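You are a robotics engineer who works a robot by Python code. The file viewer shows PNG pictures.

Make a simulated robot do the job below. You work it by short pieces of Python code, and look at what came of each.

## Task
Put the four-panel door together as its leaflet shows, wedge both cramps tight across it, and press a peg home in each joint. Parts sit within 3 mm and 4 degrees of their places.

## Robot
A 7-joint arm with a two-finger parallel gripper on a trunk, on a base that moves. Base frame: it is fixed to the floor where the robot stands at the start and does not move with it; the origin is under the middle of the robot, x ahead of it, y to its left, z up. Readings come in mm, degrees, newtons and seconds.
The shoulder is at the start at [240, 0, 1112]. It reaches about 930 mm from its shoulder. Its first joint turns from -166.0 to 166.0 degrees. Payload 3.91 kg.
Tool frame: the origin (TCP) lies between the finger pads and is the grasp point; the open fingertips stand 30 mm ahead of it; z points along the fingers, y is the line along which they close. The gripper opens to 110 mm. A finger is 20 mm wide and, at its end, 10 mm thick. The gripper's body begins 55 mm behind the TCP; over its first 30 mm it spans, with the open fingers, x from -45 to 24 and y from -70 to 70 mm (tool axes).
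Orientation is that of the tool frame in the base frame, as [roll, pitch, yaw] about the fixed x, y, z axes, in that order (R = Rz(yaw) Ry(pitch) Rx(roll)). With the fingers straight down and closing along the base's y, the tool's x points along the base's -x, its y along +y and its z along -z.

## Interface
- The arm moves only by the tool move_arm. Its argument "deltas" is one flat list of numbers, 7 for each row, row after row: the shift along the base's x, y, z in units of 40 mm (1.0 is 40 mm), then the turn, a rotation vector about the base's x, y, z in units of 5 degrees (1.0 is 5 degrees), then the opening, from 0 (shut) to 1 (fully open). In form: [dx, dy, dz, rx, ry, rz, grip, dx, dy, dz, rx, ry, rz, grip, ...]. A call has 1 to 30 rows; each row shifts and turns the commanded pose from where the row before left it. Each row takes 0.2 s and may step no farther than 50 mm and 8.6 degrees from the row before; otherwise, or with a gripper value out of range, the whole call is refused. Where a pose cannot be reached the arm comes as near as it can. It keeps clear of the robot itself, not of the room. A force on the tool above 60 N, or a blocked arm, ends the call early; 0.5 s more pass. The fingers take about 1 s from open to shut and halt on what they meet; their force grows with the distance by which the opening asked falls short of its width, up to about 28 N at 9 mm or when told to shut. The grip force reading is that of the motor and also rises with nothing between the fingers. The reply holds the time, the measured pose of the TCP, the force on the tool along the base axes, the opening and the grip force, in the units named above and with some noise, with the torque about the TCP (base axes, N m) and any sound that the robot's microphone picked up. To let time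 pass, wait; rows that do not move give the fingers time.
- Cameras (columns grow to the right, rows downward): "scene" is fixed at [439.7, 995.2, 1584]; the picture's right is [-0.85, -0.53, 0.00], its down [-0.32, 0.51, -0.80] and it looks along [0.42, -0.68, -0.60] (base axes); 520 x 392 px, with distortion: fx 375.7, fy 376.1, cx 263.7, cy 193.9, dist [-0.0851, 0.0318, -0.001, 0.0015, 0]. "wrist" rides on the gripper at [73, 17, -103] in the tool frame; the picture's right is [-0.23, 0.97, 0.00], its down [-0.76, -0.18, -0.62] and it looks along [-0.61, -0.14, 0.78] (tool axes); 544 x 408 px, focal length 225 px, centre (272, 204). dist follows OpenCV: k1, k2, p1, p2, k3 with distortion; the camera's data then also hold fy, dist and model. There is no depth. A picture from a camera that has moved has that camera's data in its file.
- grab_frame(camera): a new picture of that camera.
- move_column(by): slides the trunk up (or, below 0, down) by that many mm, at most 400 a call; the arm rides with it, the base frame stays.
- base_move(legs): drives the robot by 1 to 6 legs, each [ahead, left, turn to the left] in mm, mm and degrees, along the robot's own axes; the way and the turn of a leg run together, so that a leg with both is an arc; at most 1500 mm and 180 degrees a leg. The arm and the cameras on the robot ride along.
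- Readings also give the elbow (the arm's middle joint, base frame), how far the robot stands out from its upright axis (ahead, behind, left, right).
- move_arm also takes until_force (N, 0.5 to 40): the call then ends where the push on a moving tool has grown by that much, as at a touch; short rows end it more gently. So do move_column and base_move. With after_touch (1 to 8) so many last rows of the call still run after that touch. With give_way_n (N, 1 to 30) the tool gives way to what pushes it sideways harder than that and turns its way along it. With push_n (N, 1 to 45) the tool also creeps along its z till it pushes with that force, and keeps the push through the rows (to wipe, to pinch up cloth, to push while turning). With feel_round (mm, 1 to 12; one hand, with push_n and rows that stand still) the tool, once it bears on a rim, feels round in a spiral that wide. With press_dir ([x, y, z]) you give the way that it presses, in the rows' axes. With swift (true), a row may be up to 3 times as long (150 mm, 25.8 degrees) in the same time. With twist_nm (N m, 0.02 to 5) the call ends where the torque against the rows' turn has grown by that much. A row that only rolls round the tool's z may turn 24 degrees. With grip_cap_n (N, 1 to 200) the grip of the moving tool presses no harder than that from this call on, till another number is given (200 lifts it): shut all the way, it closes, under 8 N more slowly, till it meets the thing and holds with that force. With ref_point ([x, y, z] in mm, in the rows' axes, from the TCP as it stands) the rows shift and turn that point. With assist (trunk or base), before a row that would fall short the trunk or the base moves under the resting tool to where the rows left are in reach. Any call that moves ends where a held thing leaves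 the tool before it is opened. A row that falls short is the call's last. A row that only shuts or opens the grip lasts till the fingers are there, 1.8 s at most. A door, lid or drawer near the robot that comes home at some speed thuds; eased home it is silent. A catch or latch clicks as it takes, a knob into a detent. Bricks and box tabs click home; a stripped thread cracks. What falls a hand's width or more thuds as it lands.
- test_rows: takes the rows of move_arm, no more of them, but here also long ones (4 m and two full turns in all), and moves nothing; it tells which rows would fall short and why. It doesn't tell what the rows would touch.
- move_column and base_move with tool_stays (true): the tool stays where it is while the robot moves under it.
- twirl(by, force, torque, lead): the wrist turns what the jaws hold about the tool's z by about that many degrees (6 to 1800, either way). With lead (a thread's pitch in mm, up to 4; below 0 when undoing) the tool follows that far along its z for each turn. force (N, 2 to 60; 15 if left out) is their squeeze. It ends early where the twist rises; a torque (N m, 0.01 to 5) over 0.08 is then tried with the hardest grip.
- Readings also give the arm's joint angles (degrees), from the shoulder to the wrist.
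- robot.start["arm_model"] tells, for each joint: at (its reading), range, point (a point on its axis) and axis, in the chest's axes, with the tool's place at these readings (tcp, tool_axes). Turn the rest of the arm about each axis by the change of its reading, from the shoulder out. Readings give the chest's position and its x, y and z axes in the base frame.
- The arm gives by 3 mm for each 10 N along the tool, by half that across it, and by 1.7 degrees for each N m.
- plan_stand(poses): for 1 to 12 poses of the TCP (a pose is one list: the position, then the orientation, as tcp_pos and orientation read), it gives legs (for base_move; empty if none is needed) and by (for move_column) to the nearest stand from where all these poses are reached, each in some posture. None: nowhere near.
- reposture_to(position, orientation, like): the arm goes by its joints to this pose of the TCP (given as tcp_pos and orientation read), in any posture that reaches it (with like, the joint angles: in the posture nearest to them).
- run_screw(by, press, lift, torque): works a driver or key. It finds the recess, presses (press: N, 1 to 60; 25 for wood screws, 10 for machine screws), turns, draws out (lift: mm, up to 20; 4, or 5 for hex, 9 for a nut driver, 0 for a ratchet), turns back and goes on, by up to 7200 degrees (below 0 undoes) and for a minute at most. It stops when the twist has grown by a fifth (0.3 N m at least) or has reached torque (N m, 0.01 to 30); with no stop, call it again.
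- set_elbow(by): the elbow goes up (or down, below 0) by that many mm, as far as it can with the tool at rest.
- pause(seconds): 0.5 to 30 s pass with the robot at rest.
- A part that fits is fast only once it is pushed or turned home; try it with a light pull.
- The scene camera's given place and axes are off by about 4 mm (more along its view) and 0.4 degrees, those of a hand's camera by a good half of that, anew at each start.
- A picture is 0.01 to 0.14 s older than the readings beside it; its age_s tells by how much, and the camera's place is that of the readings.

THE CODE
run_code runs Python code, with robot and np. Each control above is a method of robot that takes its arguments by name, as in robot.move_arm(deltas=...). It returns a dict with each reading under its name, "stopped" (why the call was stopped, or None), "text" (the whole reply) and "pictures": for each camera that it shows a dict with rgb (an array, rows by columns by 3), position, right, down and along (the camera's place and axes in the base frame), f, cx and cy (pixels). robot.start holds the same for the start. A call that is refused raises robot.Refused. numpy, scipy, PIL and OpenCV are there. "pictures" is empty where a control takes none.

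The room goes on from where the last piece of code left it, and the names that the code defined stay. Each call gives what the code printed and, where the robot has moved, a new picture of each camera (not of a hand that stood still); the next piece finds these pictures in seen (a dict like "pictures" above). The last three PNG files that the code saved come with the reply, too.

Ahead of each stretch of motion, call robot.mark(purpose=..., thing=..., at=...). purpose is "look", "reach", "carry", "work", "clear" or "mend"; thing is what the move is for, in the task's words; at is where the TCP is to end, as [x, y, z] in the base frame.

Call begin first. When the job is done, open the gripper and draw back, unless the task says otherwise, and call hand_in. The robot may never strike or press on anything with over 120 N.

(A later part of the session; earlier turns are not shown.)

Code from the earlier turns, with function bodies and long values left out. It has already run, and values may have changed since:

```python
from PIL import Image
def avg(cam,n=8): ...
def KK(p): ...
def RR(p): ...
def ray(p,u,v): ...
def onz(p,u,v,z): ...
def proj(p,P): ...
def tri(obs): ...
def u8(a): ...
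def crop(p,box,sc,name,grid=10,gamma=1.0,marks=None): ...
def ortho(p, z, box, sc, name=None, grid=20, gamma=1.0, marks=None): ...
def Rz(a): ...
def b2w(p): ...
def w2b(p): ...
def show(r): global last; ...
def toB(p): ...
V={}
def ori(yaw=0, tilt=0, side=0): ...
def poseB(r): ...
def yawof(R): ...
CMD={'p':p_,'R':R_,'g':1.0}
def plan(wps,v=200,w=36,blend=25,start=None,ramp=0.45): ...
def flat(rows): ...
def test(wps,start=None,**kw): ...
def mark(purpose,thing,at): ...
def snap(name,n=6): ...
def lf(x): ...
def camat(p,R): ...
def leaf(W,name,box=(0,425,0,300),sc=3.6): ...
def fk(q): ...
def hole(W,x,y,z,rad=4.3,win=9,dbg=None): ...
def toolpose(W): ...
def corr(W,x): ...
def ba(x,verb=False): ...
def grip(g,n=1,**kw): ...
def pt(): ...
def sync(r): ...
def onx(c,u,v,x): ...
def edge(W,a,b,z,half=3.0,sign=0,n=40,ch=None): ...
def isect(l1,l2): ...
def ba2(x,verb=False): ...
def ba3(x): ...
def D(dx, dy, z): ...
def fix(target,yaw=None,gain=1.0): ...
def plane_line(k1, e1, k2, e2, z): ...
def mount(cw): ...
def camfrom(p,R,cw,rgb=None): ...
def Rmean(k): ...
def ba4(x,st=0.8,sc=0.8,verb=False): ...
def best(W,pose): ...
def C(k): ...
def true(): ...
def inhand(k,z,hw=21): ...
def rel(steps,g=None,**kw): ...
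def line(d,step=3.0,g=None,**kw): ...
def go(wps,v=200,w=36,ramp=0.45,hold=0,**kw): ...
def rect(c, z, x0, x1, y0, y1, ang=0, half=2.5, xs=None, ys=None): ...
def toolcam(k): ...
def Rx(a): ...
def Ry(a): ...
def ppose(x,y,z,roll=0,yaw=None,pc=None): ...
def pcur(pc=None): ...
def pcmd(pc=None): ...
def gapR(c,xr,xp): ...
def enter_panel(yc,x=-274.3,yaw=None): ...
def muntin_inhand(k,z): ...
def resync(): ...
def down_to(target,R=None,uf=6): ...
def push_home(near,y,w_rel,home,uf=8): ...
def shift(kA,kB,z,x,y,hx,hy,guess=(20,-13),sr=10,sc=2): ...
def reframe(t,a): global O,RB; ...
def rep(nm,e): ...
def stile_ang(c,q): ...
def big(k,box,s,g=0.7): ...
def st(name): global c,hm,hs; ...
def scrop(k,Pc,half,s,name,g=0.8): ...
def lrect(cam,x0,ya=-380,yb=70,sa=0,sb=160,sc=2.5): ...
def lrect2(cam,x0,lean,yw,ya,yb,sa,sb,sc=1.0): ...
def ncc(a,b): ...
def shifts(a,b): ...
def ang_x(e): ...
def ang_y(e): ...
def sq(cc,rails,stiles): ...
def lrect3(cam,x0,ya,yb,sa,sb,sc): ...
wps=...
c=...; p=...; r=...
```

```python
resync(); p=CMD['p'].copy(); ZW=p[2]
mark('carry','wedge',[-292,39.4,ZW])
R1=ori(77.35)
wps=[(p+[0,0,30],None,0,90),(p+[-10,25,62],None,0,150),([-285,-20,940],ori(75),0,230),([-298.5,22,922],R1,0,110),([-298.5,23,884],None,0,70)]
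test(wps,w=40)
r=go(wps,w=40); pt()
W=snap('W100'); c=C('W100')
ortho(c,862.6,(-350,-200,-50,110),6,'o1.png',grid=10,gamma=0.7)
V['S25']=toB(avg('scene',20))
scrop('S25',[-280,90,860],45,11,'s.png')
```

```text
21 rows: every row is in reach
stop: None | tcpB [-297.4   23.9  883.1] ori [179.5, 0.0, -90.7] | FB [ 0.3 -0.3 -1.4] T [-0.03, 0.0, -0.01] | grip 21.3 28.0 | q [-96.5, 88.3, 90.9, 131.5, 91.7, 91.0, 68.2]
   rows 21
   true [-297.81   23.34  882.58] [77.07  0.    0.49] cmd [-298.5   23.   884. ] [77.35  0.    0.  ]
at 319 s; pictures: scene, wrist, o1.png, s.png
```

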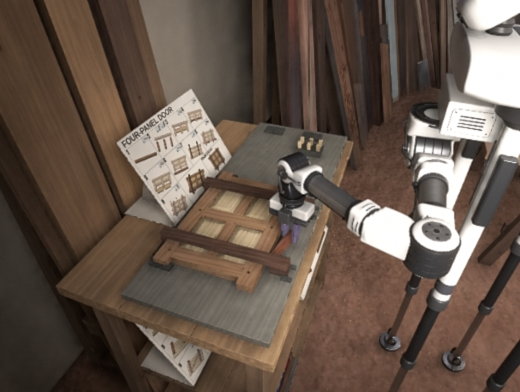

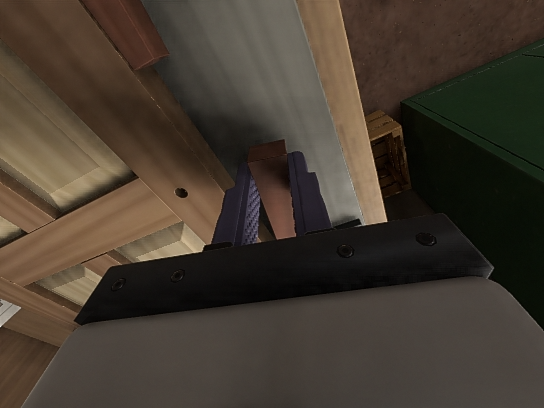

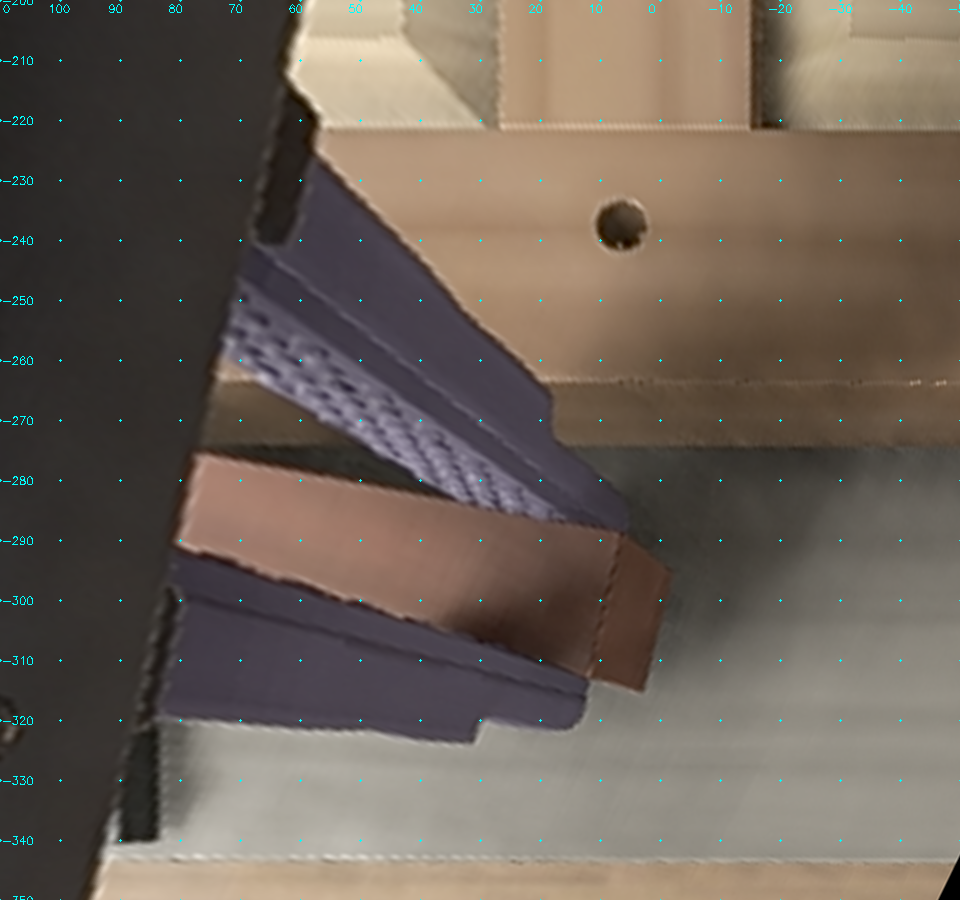

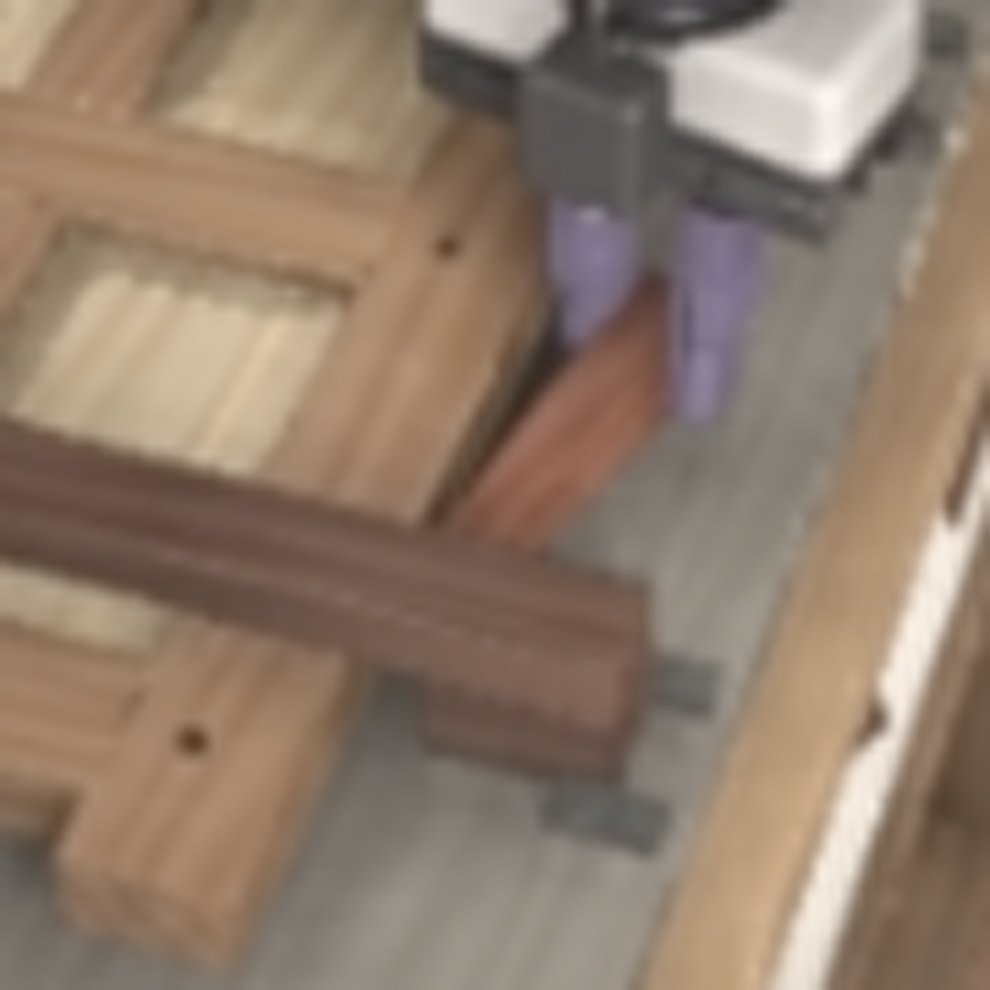

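```python
resync(); p=CMD['p'].copy()
r=go([([p[0]+4.0,p[1]+2,ZW+0.8],ori(77.6),None,25),([p[0]+6.2,p[1]+15.8,ZW+0.6],None,None,25)],ramp=0.2,until_force=5); pt()
W=snap('W101'); c=C('W101')
ortho(c,861.8,(-350,-200,-30,110),6,'o1.png',grid=10,gamma=0.7)
V['S26']=toB(avg('scene',30))
scrop('S26',[-280,90,860],45,11,'s.png')
```

```text
stop: None | tcpB [-292.5   40.   874.3] ori [-179.8, 0.0, -90.1] | FB [-0.3  0.3 -0.7] T [-0.02, 0.03, 0.01] | grip 21.3 28.0 | q [-97.3, 87.6, 91.9, 129.2, 93.0, 89.8, 70.7]
   rows 6
   true [-292.29   39.42  874.22] [77.69  0.09 -0.17] cmd [-291.61   39.14  874.23] [77.6  0.   0. ]
at 321 s; pictures: scene, wrist, o1.png, s.png
```

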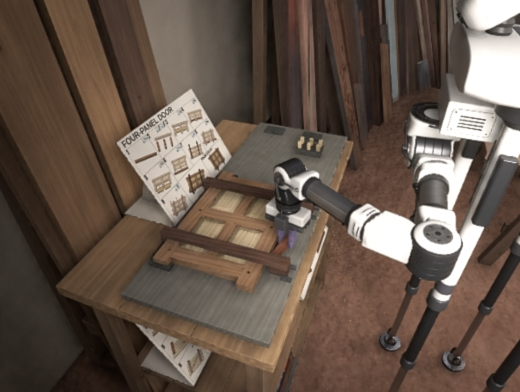

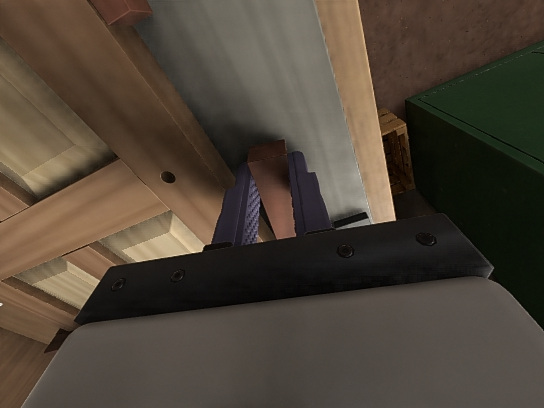

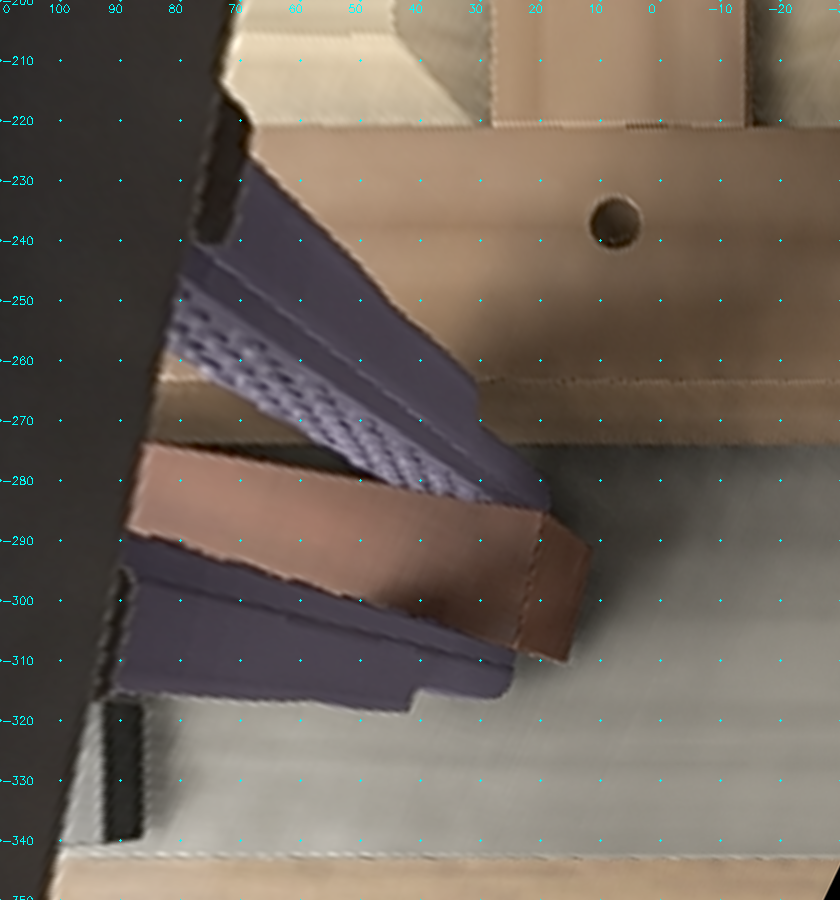

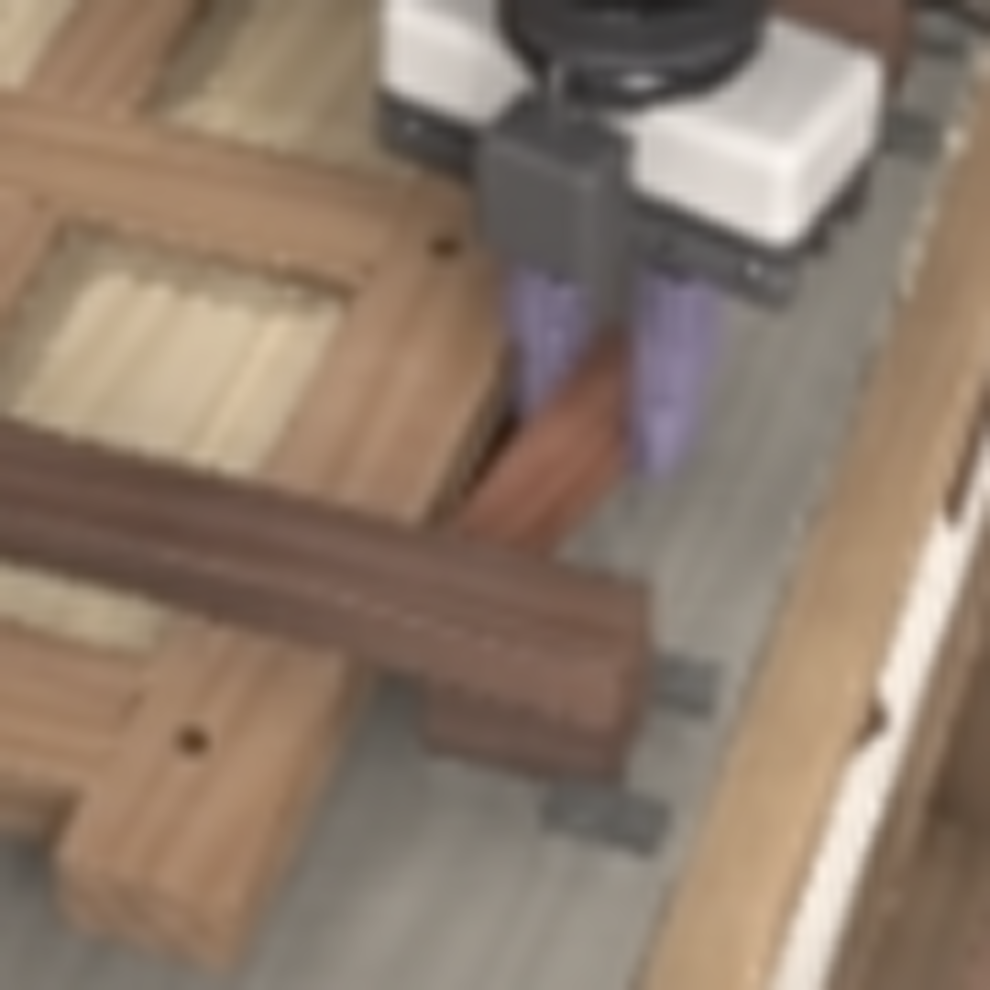

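```python
g=27.6/110.2
mark('work','wedge',[-279,80,873.5])
r=grip(g); resync(); p=CMD['p'].copy(); ax=np.array([np.sin(np.radians(12.7)),np.cos(np.radians(12.7)),0])
q=p-33*ax; q[2]=874; q2=p-34*ax; q2[2]=873.5
r=go([(q,None,g,60),(q2,None,0.02,30)],ramp=0.2,hold=1); p,_=pt()
r=go([(CMD['p']+6*ax,None,None,25),([-279.3,30,873.5],ori(87.0),None,25),([-279.0,45,873.5],None,None,25)],ramp=0.2,until_force=8); p,_=pt()
V['S27']=toB(avg('scene',30))
scrop('S27',[-280,110,860],45,11,'s.png')
```

```text
stop: None | tcpB [-292.    40.2  874.2] ori [-179.8, 0.0, -90.1] | FB [-0.4 -0.8  0.3] T [-0.01, -0.02, -0.01] | grip 27.1 0.1 | q [-97.3, 87.7, 91.9, 129.1, 93.0, 89.8, 70.7]
stop: None | tcpB [-298.1    7.2  875.5] ori [-179.8, 0.1, -90.1] | FB [-0.1  0.1 -0.3] T [-0.03, 0.0, 0.0] | grip 2.8 0.1 | q [-95.5, 87.8, 92.0, 133.5, 93.1, 89.8, 64.6]
   rows 6
   true [-298.92    6.53  875.48] [77.64 -0.02 -0.13] cmd [-299.28    6.47  873.5 ] [77.7   0.08 -0.17]
stop: None | tcpB [-278.8   44.6  874.7] ori [-179.9, -0.1, -80.6] | FB [ 0.3 -0.3  0.9] T [-0.03, -0.01, -0.01] | grip 2.8 0.0 | q [-95.7, 87.9, 92.0, 126.8, 92.8, 89.5, 62.1]
   rows 11
   true [-279.59   43.95  874.09] [87.11  0.14 -0.05] cmd [-279.    45.   873.5] [87.  0.  0.]
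at 327 s; pictures: scene, wrist, s.png
```

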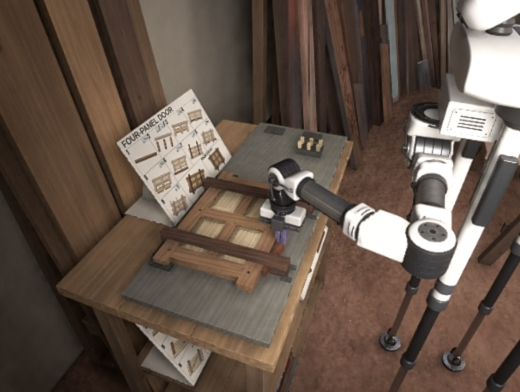

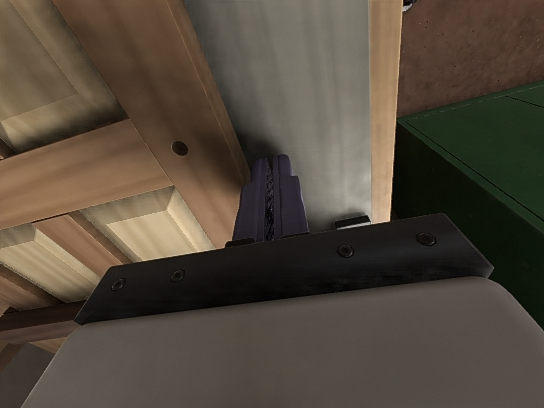

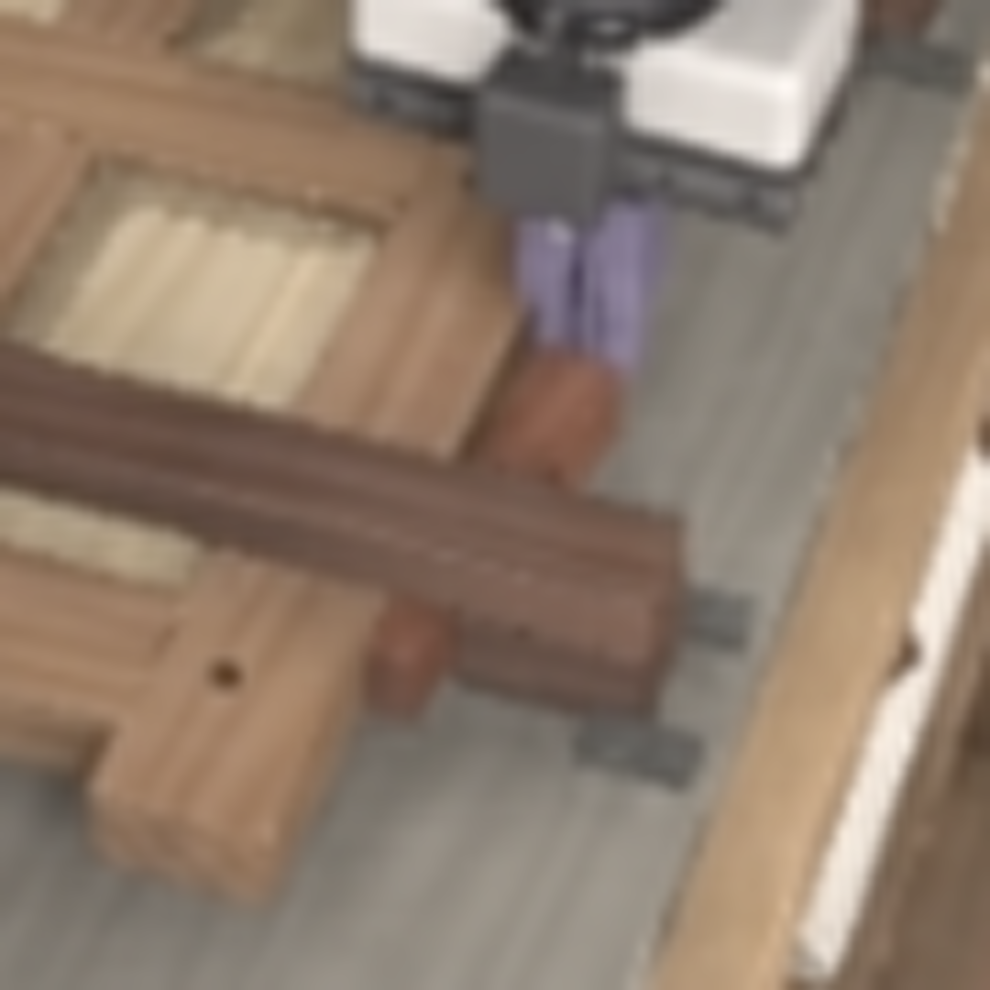

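```python
r=rel([(0.4,5,0)]*4+[(0,2.5,0)]*10,until_force=10); p,_=pt(); print('thick end at',p[1]+10)
V['S28']=toB(avg('scene',30)); shifts('S24','S28')
scrop('S28',[-280,130,860],45,11,'s.png')
```

```text
stop: stopped in row 14: the force on the tool changed by as much as was asked; the commanded pose now lies on the row's line, as far along as the tool got | tcpB [-276.7   78.8  875.8] ori [-180.0, -0.6, -80.9] | FB [ 0.3 -2.6  0.7] T [0.0, -0.01, 0.02] | grip 2.8 0.0 | q [-97.6, 88.2, 91.9, 122.3, 92.0, 89.1, 68.7]
   true [-277.03   79.27  875.16] [86.9   0.61 -0.01] cmd [-277.4    79.27  873.5 ] [87.  0.  0.]
thick end at 89.26958049845769
   near stile L end [-0.05  0.39] 0.986
   near L hole [ 0.01 -0.01] 0.999
   far stile L end [ 0.13 -0.04] 0.999
   mid hole near [ 6.   -5.25] 0.31
   L guide [ 0.19 -0.01] 0.994
   board corner [ 0.06 -0.01] 0.997
   L cramp near [-0.63  0.84] 0.879
at 330 s; pictures: scene, wrist, s.png
```

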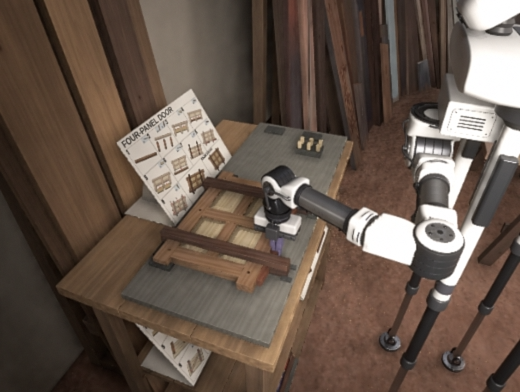

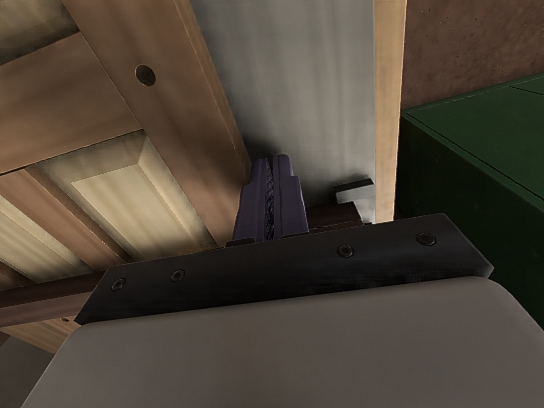

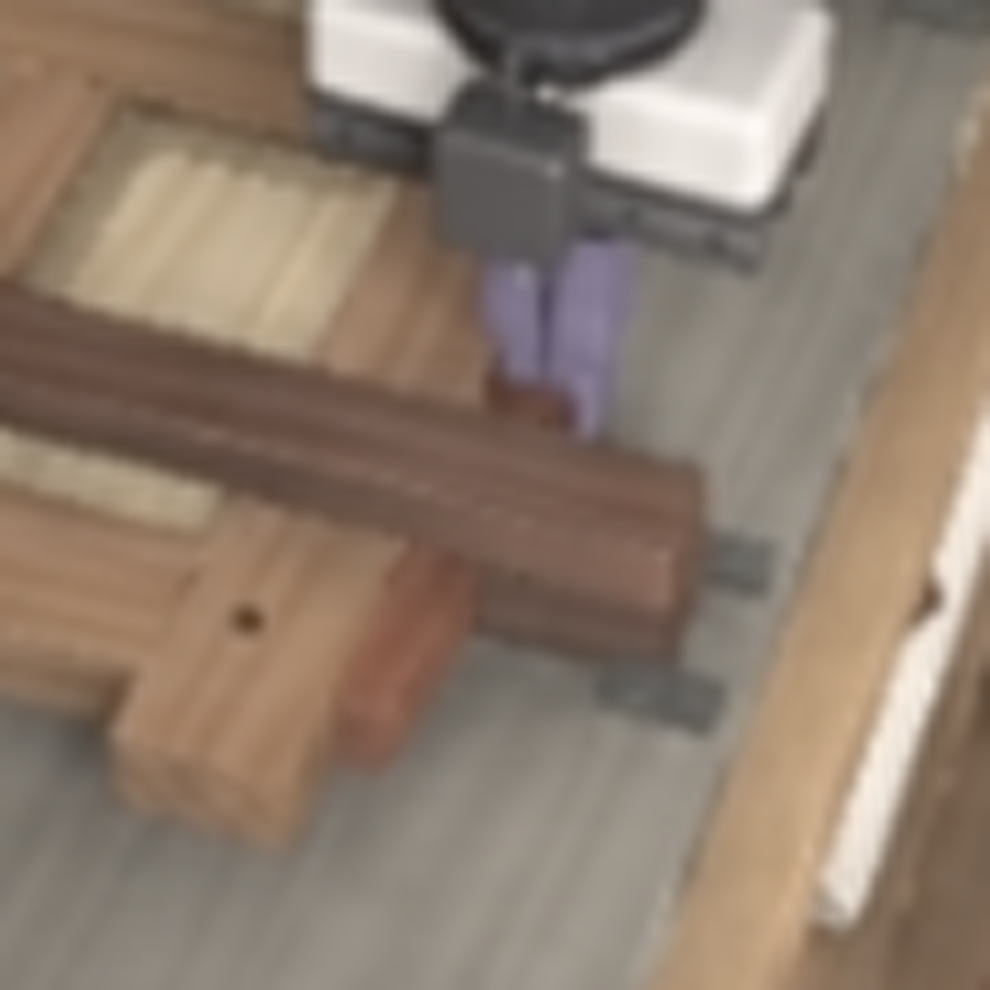

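```python
r=rel([(0,1.5,0)]*4+[(0,1.0,0)]*7+[(0,0,0)]*2,until_force=27); p,_=pt(); print('thick end at',p[1]+10)
V['S29']=toB(avg('scene',30)); shifts('S28','S29')
print('wedge tip shift',shift('S28','S29',850,-273,200,12,22,guess=(0,2),sr=7,sc=3))
```

```text
stop: None | tcpB [-276.1   84.5  873.5] ori [-179.7, -1.0, -81.0] | FB [ -0.5 -26.9   3.4] T [-0.37, -0.05, 0.01] | grip 2.8 0.1 | q [-98.0, 88.3, 91.9, 121.5, 91.5, 88.7, 70.1]
   true [-276.82   83.8   873.65] [86.71  1.03 -0.19] cmd [-277.4    92.27  873.5 ] [87.  0.  0.]
thick end at 93.79556898717668
   near stile L end [0.07 0.93] 0.984
   near L hole [0.04 0.67] 0.994
   far stile L end [0.06 0.13] 0.998
   mid hole near [-3.72  6.  ] 0.896
   L guide [0.04 0.12] 0.999
   board corner [-0.  0.] 0.999
   L cramp near [0.08 0.2 ] 0.989
wedge tip shift (array([0.29254342, 3.20251272]), 0.9376178979873657)
at 333 s; pictures: scene, wrist
```

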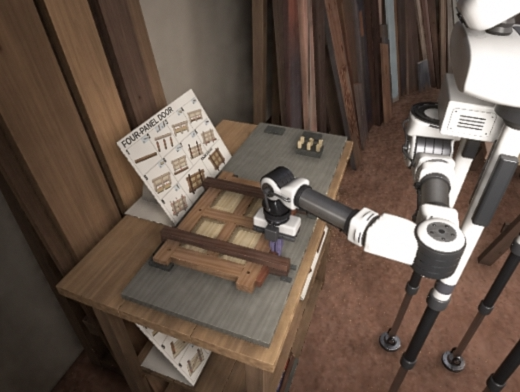

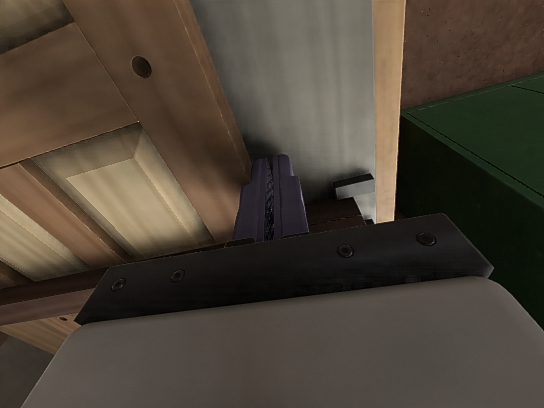

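```python
r=rel([(0,1.2,0)]*5+[(0,0,0)]*2,until_force=14); p,_=pt(); print('thick end at',p[1]+10)
V['S30']=toB(avg('scene',30)); shifts('S28','S30')
print('wedge tip shift',shift('S28','S30',850,-273,200,12,22,guess=(0,4),sr=7,sc=3))
```

```text
stop: None | tcpB [-276.8   88.2  875.4] ori [-179.6, -1.1, -81.2] | FB [  2.6 -29.5   3.2] T [-0.43, -0.06, -0.04] | grip 2.8 0.0 | q [-98.4, 88.3, 91.8, 121.0, 91.4, 88.6, 71.1]
   true [-276.85   88.66  875.2 ] [86.59  1.15 -0.38] cmd [-277.4    98.27  873.5 ] [87.  0.  0.]
thick end at 98.6640822047705
   near stile L end [0.54 3.32] 0.95
   near L hole [-0.01  3.44] 0.942
   far stile L end [1.15 2.3 ] 0.97
   mid hole near [-6.  6.] 0.231
   L guide [-0.03  2.95] 0.974
   board corner [0.48 2.76] 0.963
   L cramp near [0.3  2.97] 0.961
wedge tip shift (array([0.50883688, 7.68584805]), 0.9260693788528442)
at 334 s; pictures: scene, wrist
```

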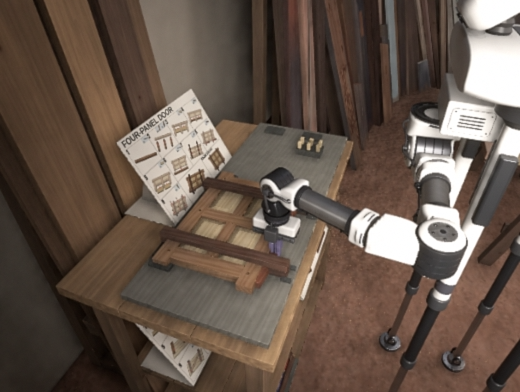

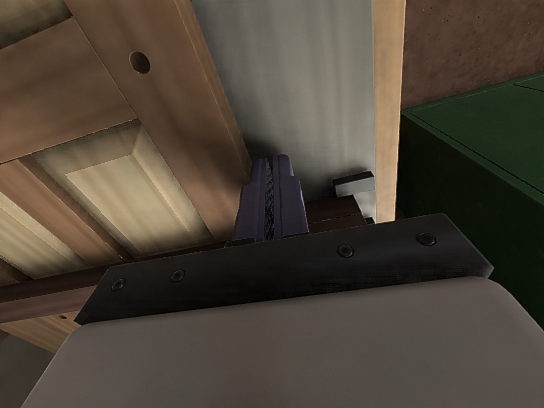

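```python
mark('clear','wedge',[-280,72,920])
R=ori(87.0)
wps=[([-278.5,76,874],None,None,50),([-280,66,892],None,None,90),([-280,50,928],None,None,130)]
mark('reach','wedge',[-279,-184,874])
wps+=[([-279.5,-170,930],R,None,220),([-279.5,-186,918],None,None,90),([-279.5,-186,900],None,None,70)]
test(wps)
r=go(wps); pt()
W=snap('W102'); c=C('W102')
V['S31']=toB(avg('scene',30)); shifts('S24','S31')
for nm,z,x,y,hx,hy in [('pad far right',841,-30,-600,40,40),('pegs',875,-230,-500,60,50),('board far-left corner',838,30,340,25,25),('board near-right',838,-335,-650,25,25),('R wedge tip',850,-273,-62,12,22),('L wedge tip vs S28',850,-273,200,12,22)]:
    s,m=shift('S28' if 'S28' in nm else 'S21' if 'R wedge' in nm else 'S18','S31',z,x,y,hx,hy,guess=(0,2),sr=7,sc=3); print('  ',nm,s.round(2),round(m,3))
ortho(c,861.5,(-350,-180,-250,-90),6,'o1.png',grid=10,gamma=0.6)
```

```text
15 rows: every row is in reach
stop: None | tcpB [-279.3 -184.8  899.7] ori [-179.8, 0.2, -80.6] | FB [ 0.1  0.9 -0.1] T [0.04, 0.02, 0.0] | grip 2.8 0.1 | q [-64.6, 93.3, 90.3, 137.7, 88.3, 87.5, 19.9]
   rows 15
   true [-279.18 -184.76  899.98] [87.24 -0.18 -0.21] cmd [-279.5 -186.   900. ] [87.  0.  0.]
   near stile L end [0.8  3.47] 0.945
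   near L hole [0.52 3.07] 0.972
   far stile L end [1.43 2.19] 0.971
   mid hole near [0.18 2.67] 0.988
   L guide [0.11 2.9 ] 0.975
   board corner [0.56 2.79] 0.971
   L cramp near [-0.38  3.17] 0.94
   pad far right [ 7. -5.] 0.087
   pegs [-3.13 -5.  ] -0.027
   board far-left corner [0.75 2.05] 0.967
   board near-right [-1.08  2.43] 0.985
   R wedge tip [0.38 4.35] 0.923
   L wedge tip vs S28 [0.71 7.41] 0.918
at 338 s; pictures: scene, wrist, o1.png
```

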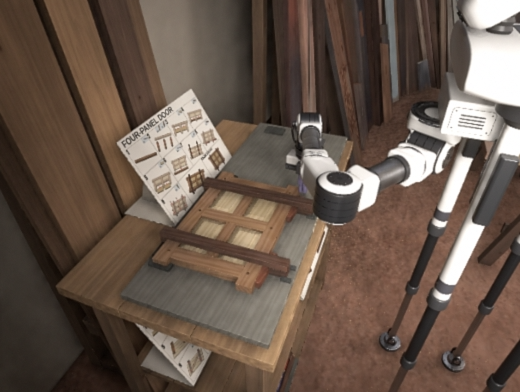

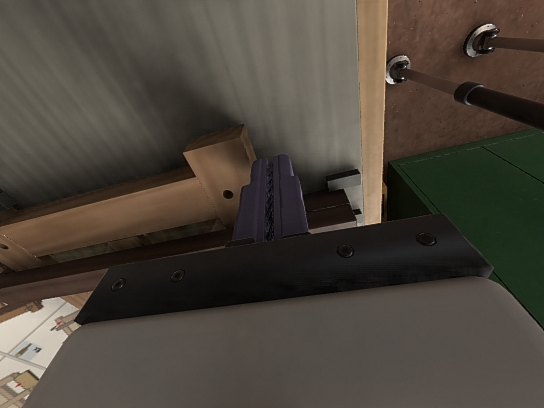

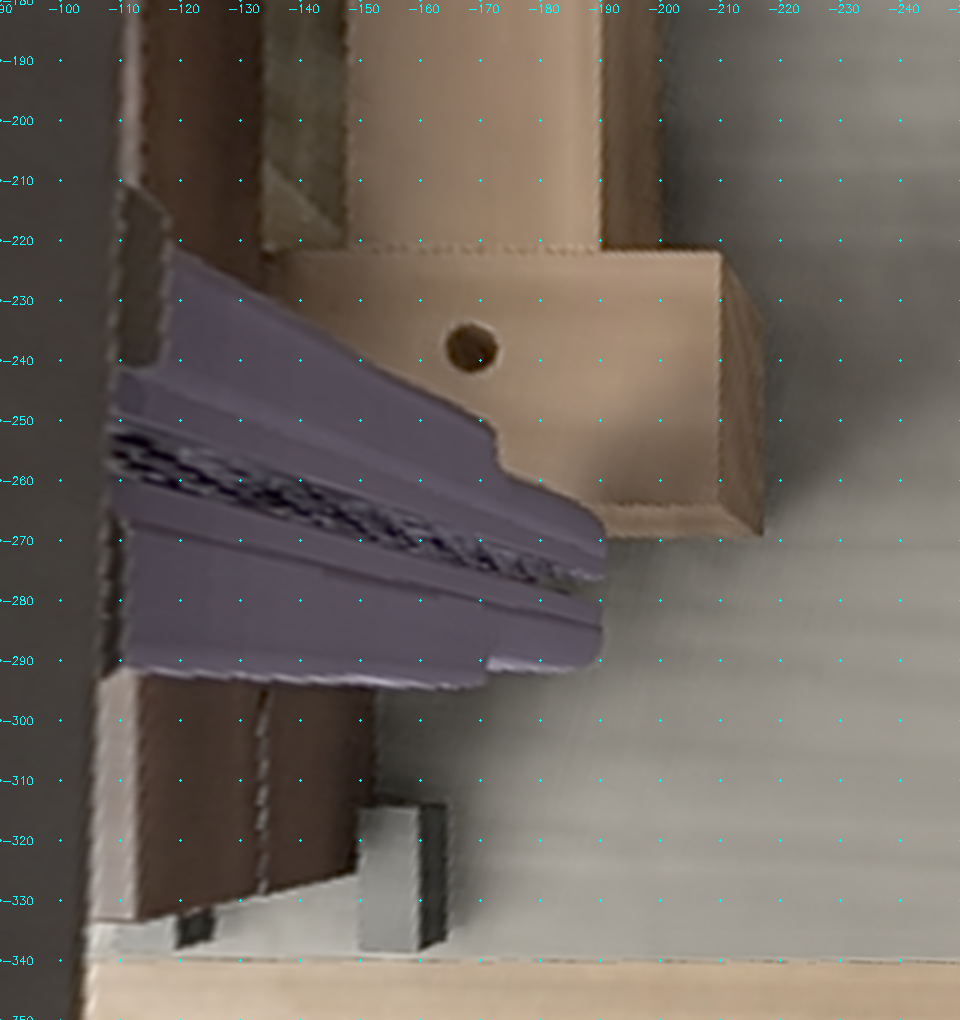

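```python
reframe(np.array([0.1,2.15]),-0.1)
V['S31']=toB(avg('scene',30))
mark('work','wedge',[-279,-177,874])
resync(); p=CMD['p'].copy(); dz=873.8-p[2]
r=rel([(-0.1,0,dz/5)]*5+[(0,3,0)]*2+[(0,1.5,0)]*5+[(0,1.0,0)]*6+[(0,0,0)]*2,until_force=26); p,_=pt(); print('thick end at',p[1]+10)
V['S32']=toB(avg('scene',30)); shifts('S31','S32')
print('wedge tip shift',shift('S31','S32',850,-273,-60,12,22,guess=(0,1),sr=7,sc=3))
```

```text
stop: stopped in row 18: the force on the tool changed by as much as was asked; the commanded pose now lies on the row's line, as far along as the tool got | tcpB [-279.8 -176.3  875. ] ori [-179.9, -1.1, -80.8] | FB [-0.2 -6.8 -0.6] T [-0.09, -0.02, 0.02] | grip 2.5 0.0 | q [-67.1, 91.5, 94.3, 137.7, 91.7, 85.0, 23.0]
   true [-279.4  -176.89  874.52] [86.98  1.16 -0.03] cmd [-279.45 -176.89  873.8 ] [87.34 -0.18 -0.21]
thick end at -166.88913010293683
   near stile L end [ 0.   -0.01] 0.997
   near L hole [0.05 0.14] 0.998
   far stile L end [0.03 0.01] 0.999
   mid hole near [-0.01 -0.03] 0.996
   L guide [0.01 0.07] 0.999
   board corner [-0.04  0.01] 0.998
   L cramp near [0.15 0.3 ] 0.993
wedge tip shift (array([-0.34235246,  0.2772543 ]), 0.9662551879882812)
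at 342 s; pictures: scene, wrist
```

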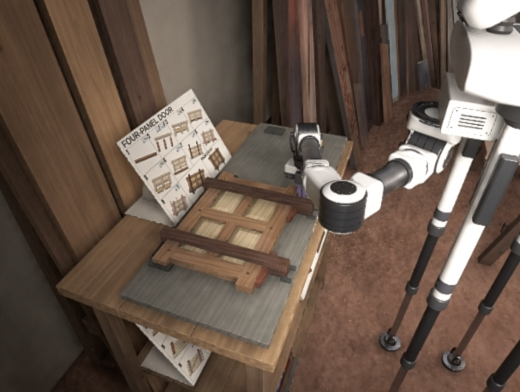

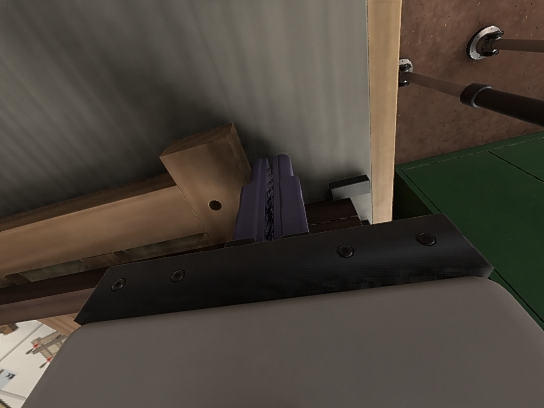

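```python
ims=[]
for k in ['W86','W87','W98','W99']:
    ims.append(ortho(C(k),884,(-285,-165,-520,-440),4.2,grid=10,gamma=0.8))
Image.fromarray(np.hstack(ims)).save('o1.png')
for k in ['W86','W87','W98','W99']: print(k,C(k)['position'].round(1))
Image.fromarray(big('W99',(0,0,272,204),4.5,g=0.9)).save('o2.png')
```

```text
W86 [-333.8 -511.8 1031.5]
W87 [-331.3 -507.5  999. ]
W98 [-213.7 -429.3 1007.7]
W99 [-213.4 -431.8  977.4]
at 342 s; pictures: o1.png, o2.png
```

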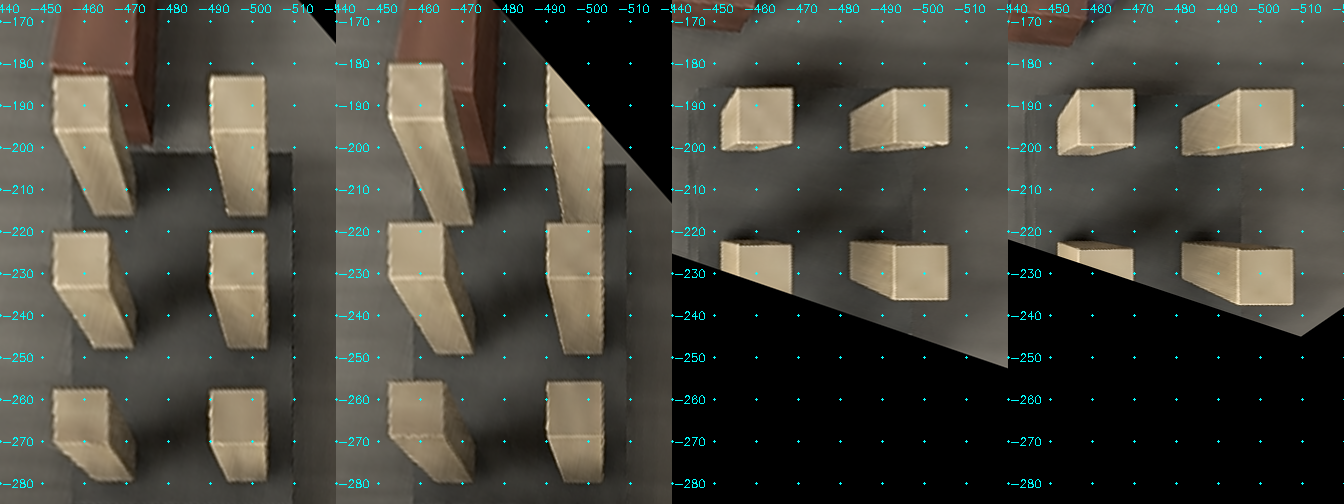

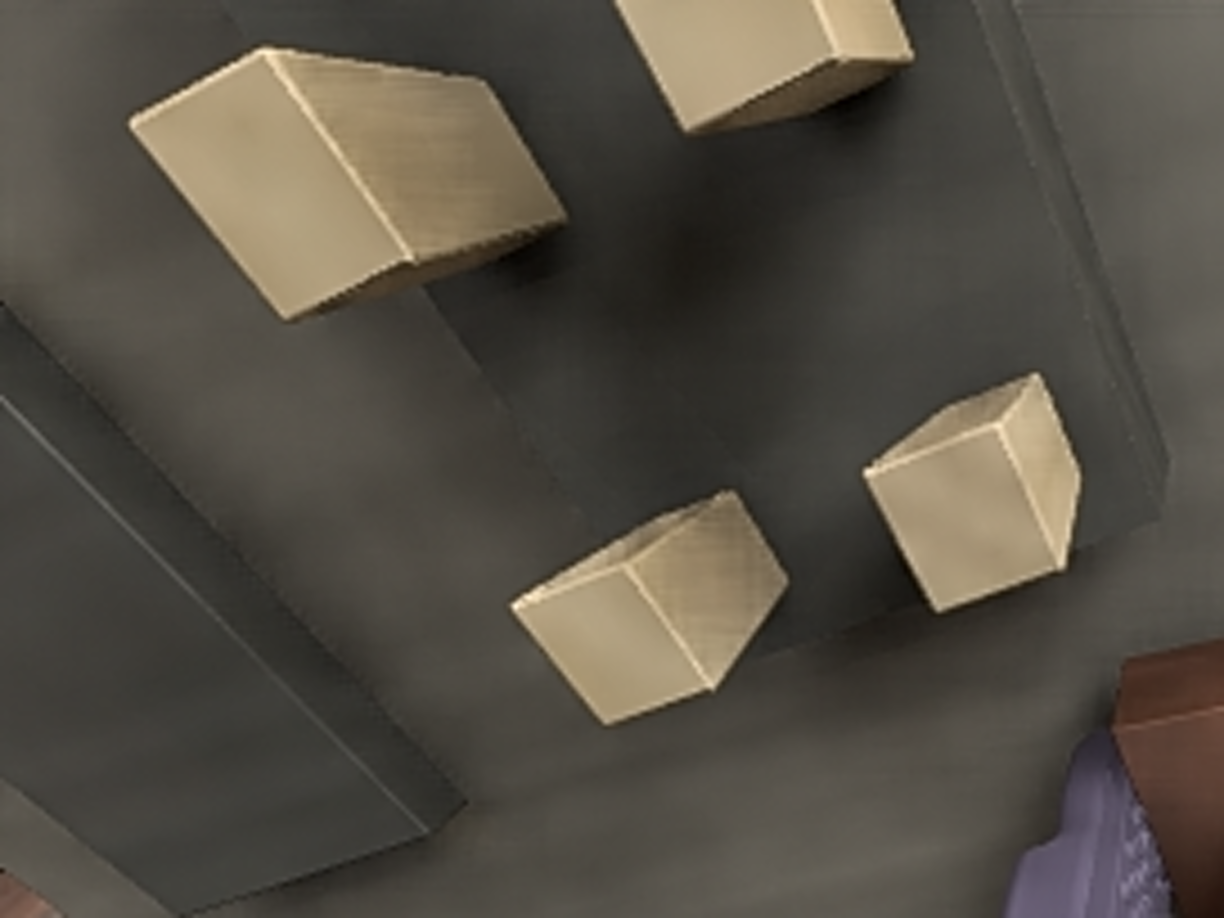

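```python
PEGS=[(-265.5,-461),(-229.5,-461),(-193.5,-461),(-265.5,-497),(-229.5,-497),(-193.5,-497)]
resync(); p=CMD['p'].copy(); x,y=PEGS[0]; gP=23/110.2
mark('clear','wedge',[-280,-195,910])
mark('reach','peg',[x,y,900.5])
wps=[(p+[-0.5,-10,2],ori(87.2),None,50),(p+[0,-24,45],None,0.05,130),([x,y+15,945],ori(90),gP,220),([x,y,940],None,gP,90),([x,y,926],None,None,60)]
r=go(wps); pt()
W=snap('W103'); c=C('W103')
ortho(c,888.3,(-290,-170,-520,-430),7,'o1.png',grid=10,gamma=0.8,marks=PEGS)
```

```text
stop: None | tcpB [-263.5 -460.2  925.5] ori [-179.8, 1.2, -77.6] | FB [-0.1  0.3 -0.5] T [0.02, -0.03, 0.02] | grip 25.5 0.1 | q [-15.4, 97.8, 90.1, 113.5, 83.0, 87.9, -7.7]
   rows 13
   true [-262.82 -459.43  925.39] [90.19 -1.06 -0.24] cmd [-265.5 -461.   926. ] [90.  0.  0.]
at 345 s; pictures: scene, wrist, o1.png
```

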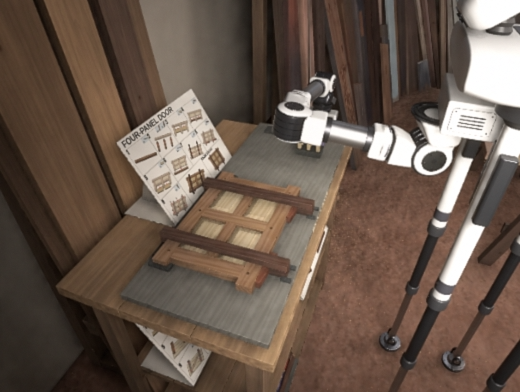

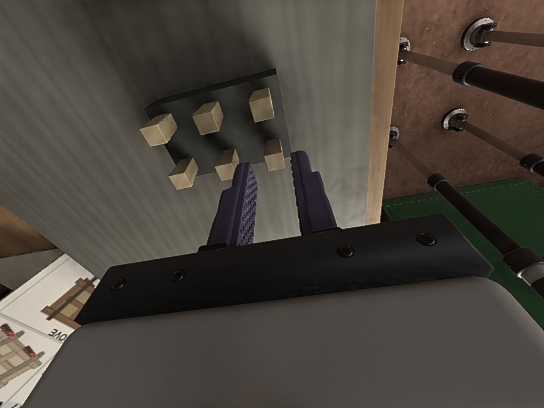

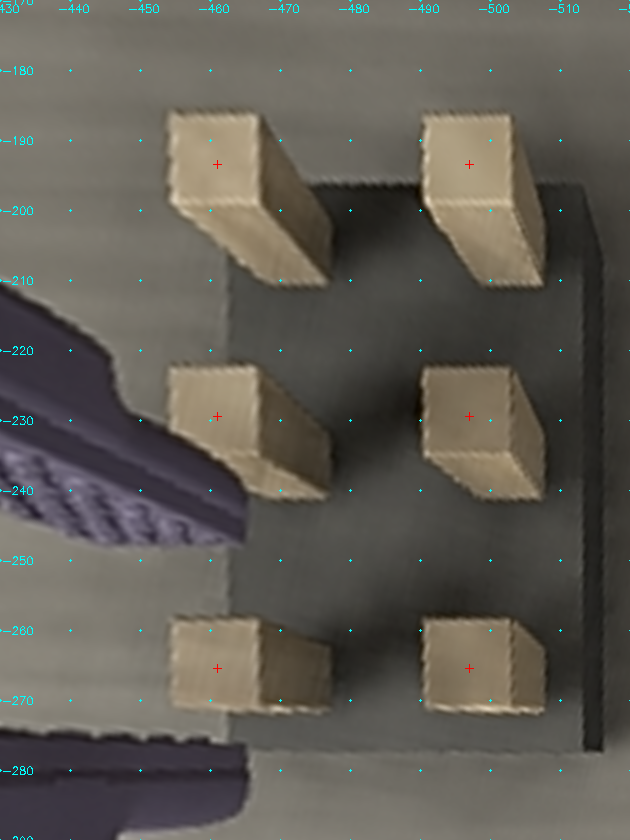

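```python
r=down_to([-264.7,-460.8,900.5],ori(90.0),uf=5); pt()
if not r['stopped']:
    r=grip(0.0); p,R=pt()
    W=snap('W104'); c=C('W104')
    Image.fromarray(big('W104',(190,100,350,260),6,g=0.8)).save('o1.png')
```

```text
d [ -1.88  -1.37 -24.89]
stop: None | tcpB [-266.  -462.1  901.6] ori [179.8, 0.3, -77.7] | FB [0.2 0.4 0.4] T [-0.02, 0.0, 0.04] | grip 22.6 0.0 | q [-15.2, 95.7, 92.6, 114.0, 85.4, 85.7, -8.2]
   rows 6
   true [-266.28 -462.21  900.83] [90.17 -0.35  0.37] cmd [-264.7 -460.8  900.5] [90.  0.  0.]
stop: None | tcpB [-267.  -462.2  899.6] ori [179.9, 0.1, -77.6] | FB [ 1.  -0.   0.5] T [-0.03, -0.06, -0.02] | grip 11.4 27.9 | q [-15.5, 95.7, 92.6, 114.3, 85.7, 85.4, -8.2]
   true [-266.49 -461.64  899.91] [90.21 -0.08  0.17] cmd [-264.7 -460.8  900.5] [90.  0.  0.]
at 348 s; pictures: scene, wrist, o1.png
```

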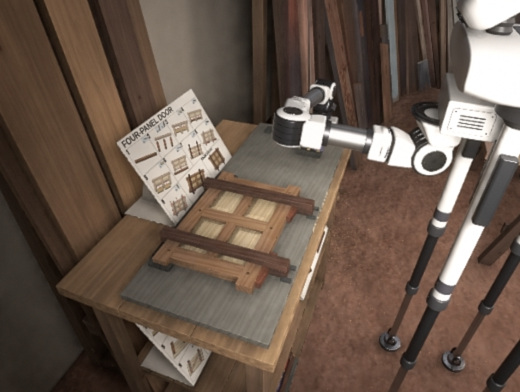

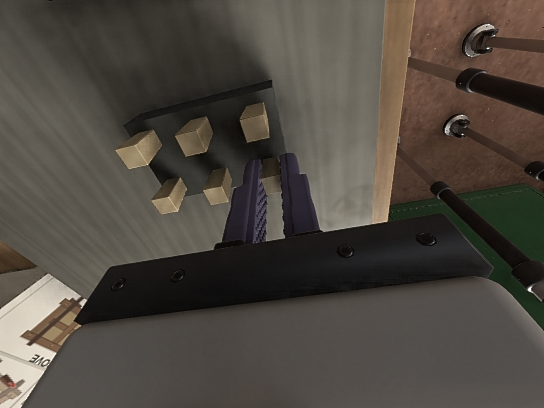

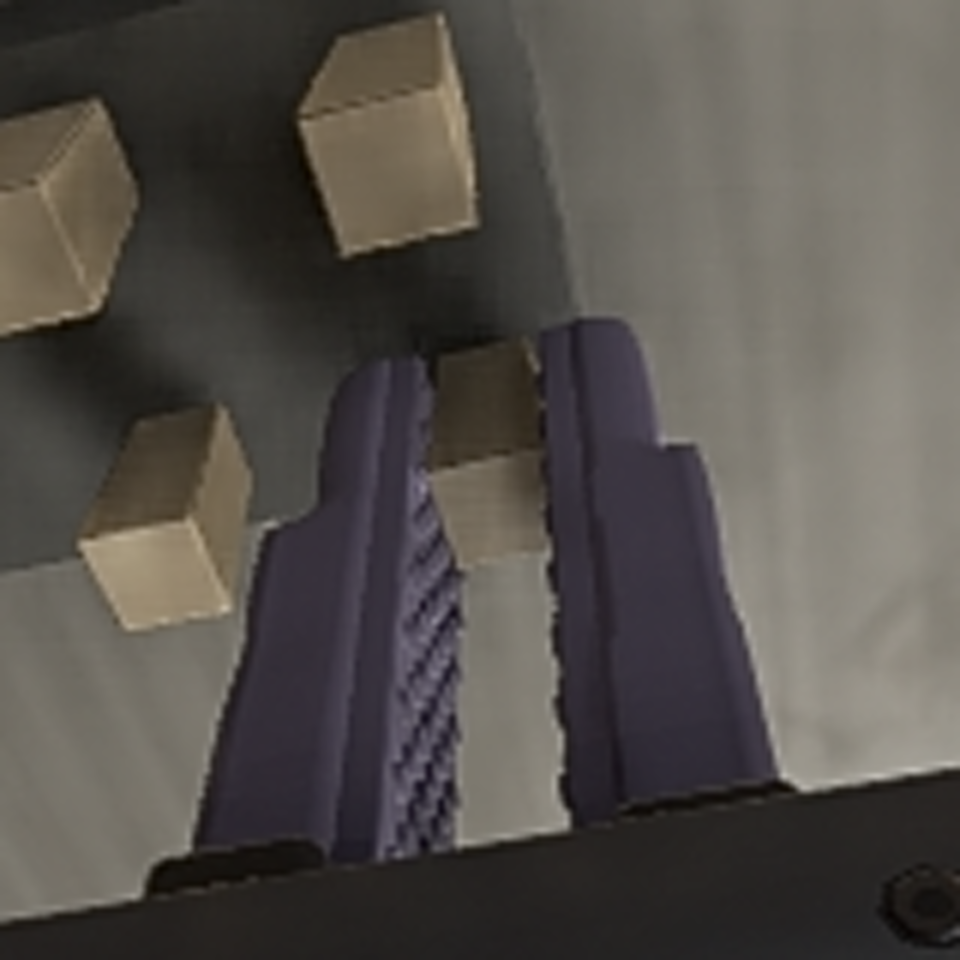

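```python
resync(); p=CMD['p'].copy(); ZG=p[2]
H=np.array([-237.8,-171.8])
mark('carry','peg',[H[0],H[1],900])
wps=[(p+[0,0,34],None,0,70),(p+[1,12,52],None,0,130),([H[0],H[1]-20,952],ori(90),0,220),([H[0],H[1]-1,942],None,0,80)]
r=go(wps); pt()
W=snap('W105',10); c=C('W105')
Image.fromarray(big('W105',(190,80,350,240),6,g=0.8)).save('o1.png')
ortho(c,862.6,(-280,-180,-230,-110),8,'o2.png',grid=10,gamma=0.8)
V['S33']=toB(avg('scene',20))
scrop('S33',[-238,-172,890],30,14,'s.png')
```

```text
stop: None | tcpB [-237.5 -171.   944.1] ori [179.8, 0.1, -77.6] | FB [0.  0.1 0.7] T [-0.02, 0.02, 0.05] | grip 11.3 28.3 | q [-63.9, 95.0, 83.8, 129.7, 82.0, 91.7, 24.2]
   rows 13
   true [-237.63 -171.    944.04] [90.19 -0.03  0.22] cmd [-237.8 -172.8  942. ] [90.  0.  0.]
at 351 s; pictures: scene, wrist, o1.png, o2.png, s.png
```

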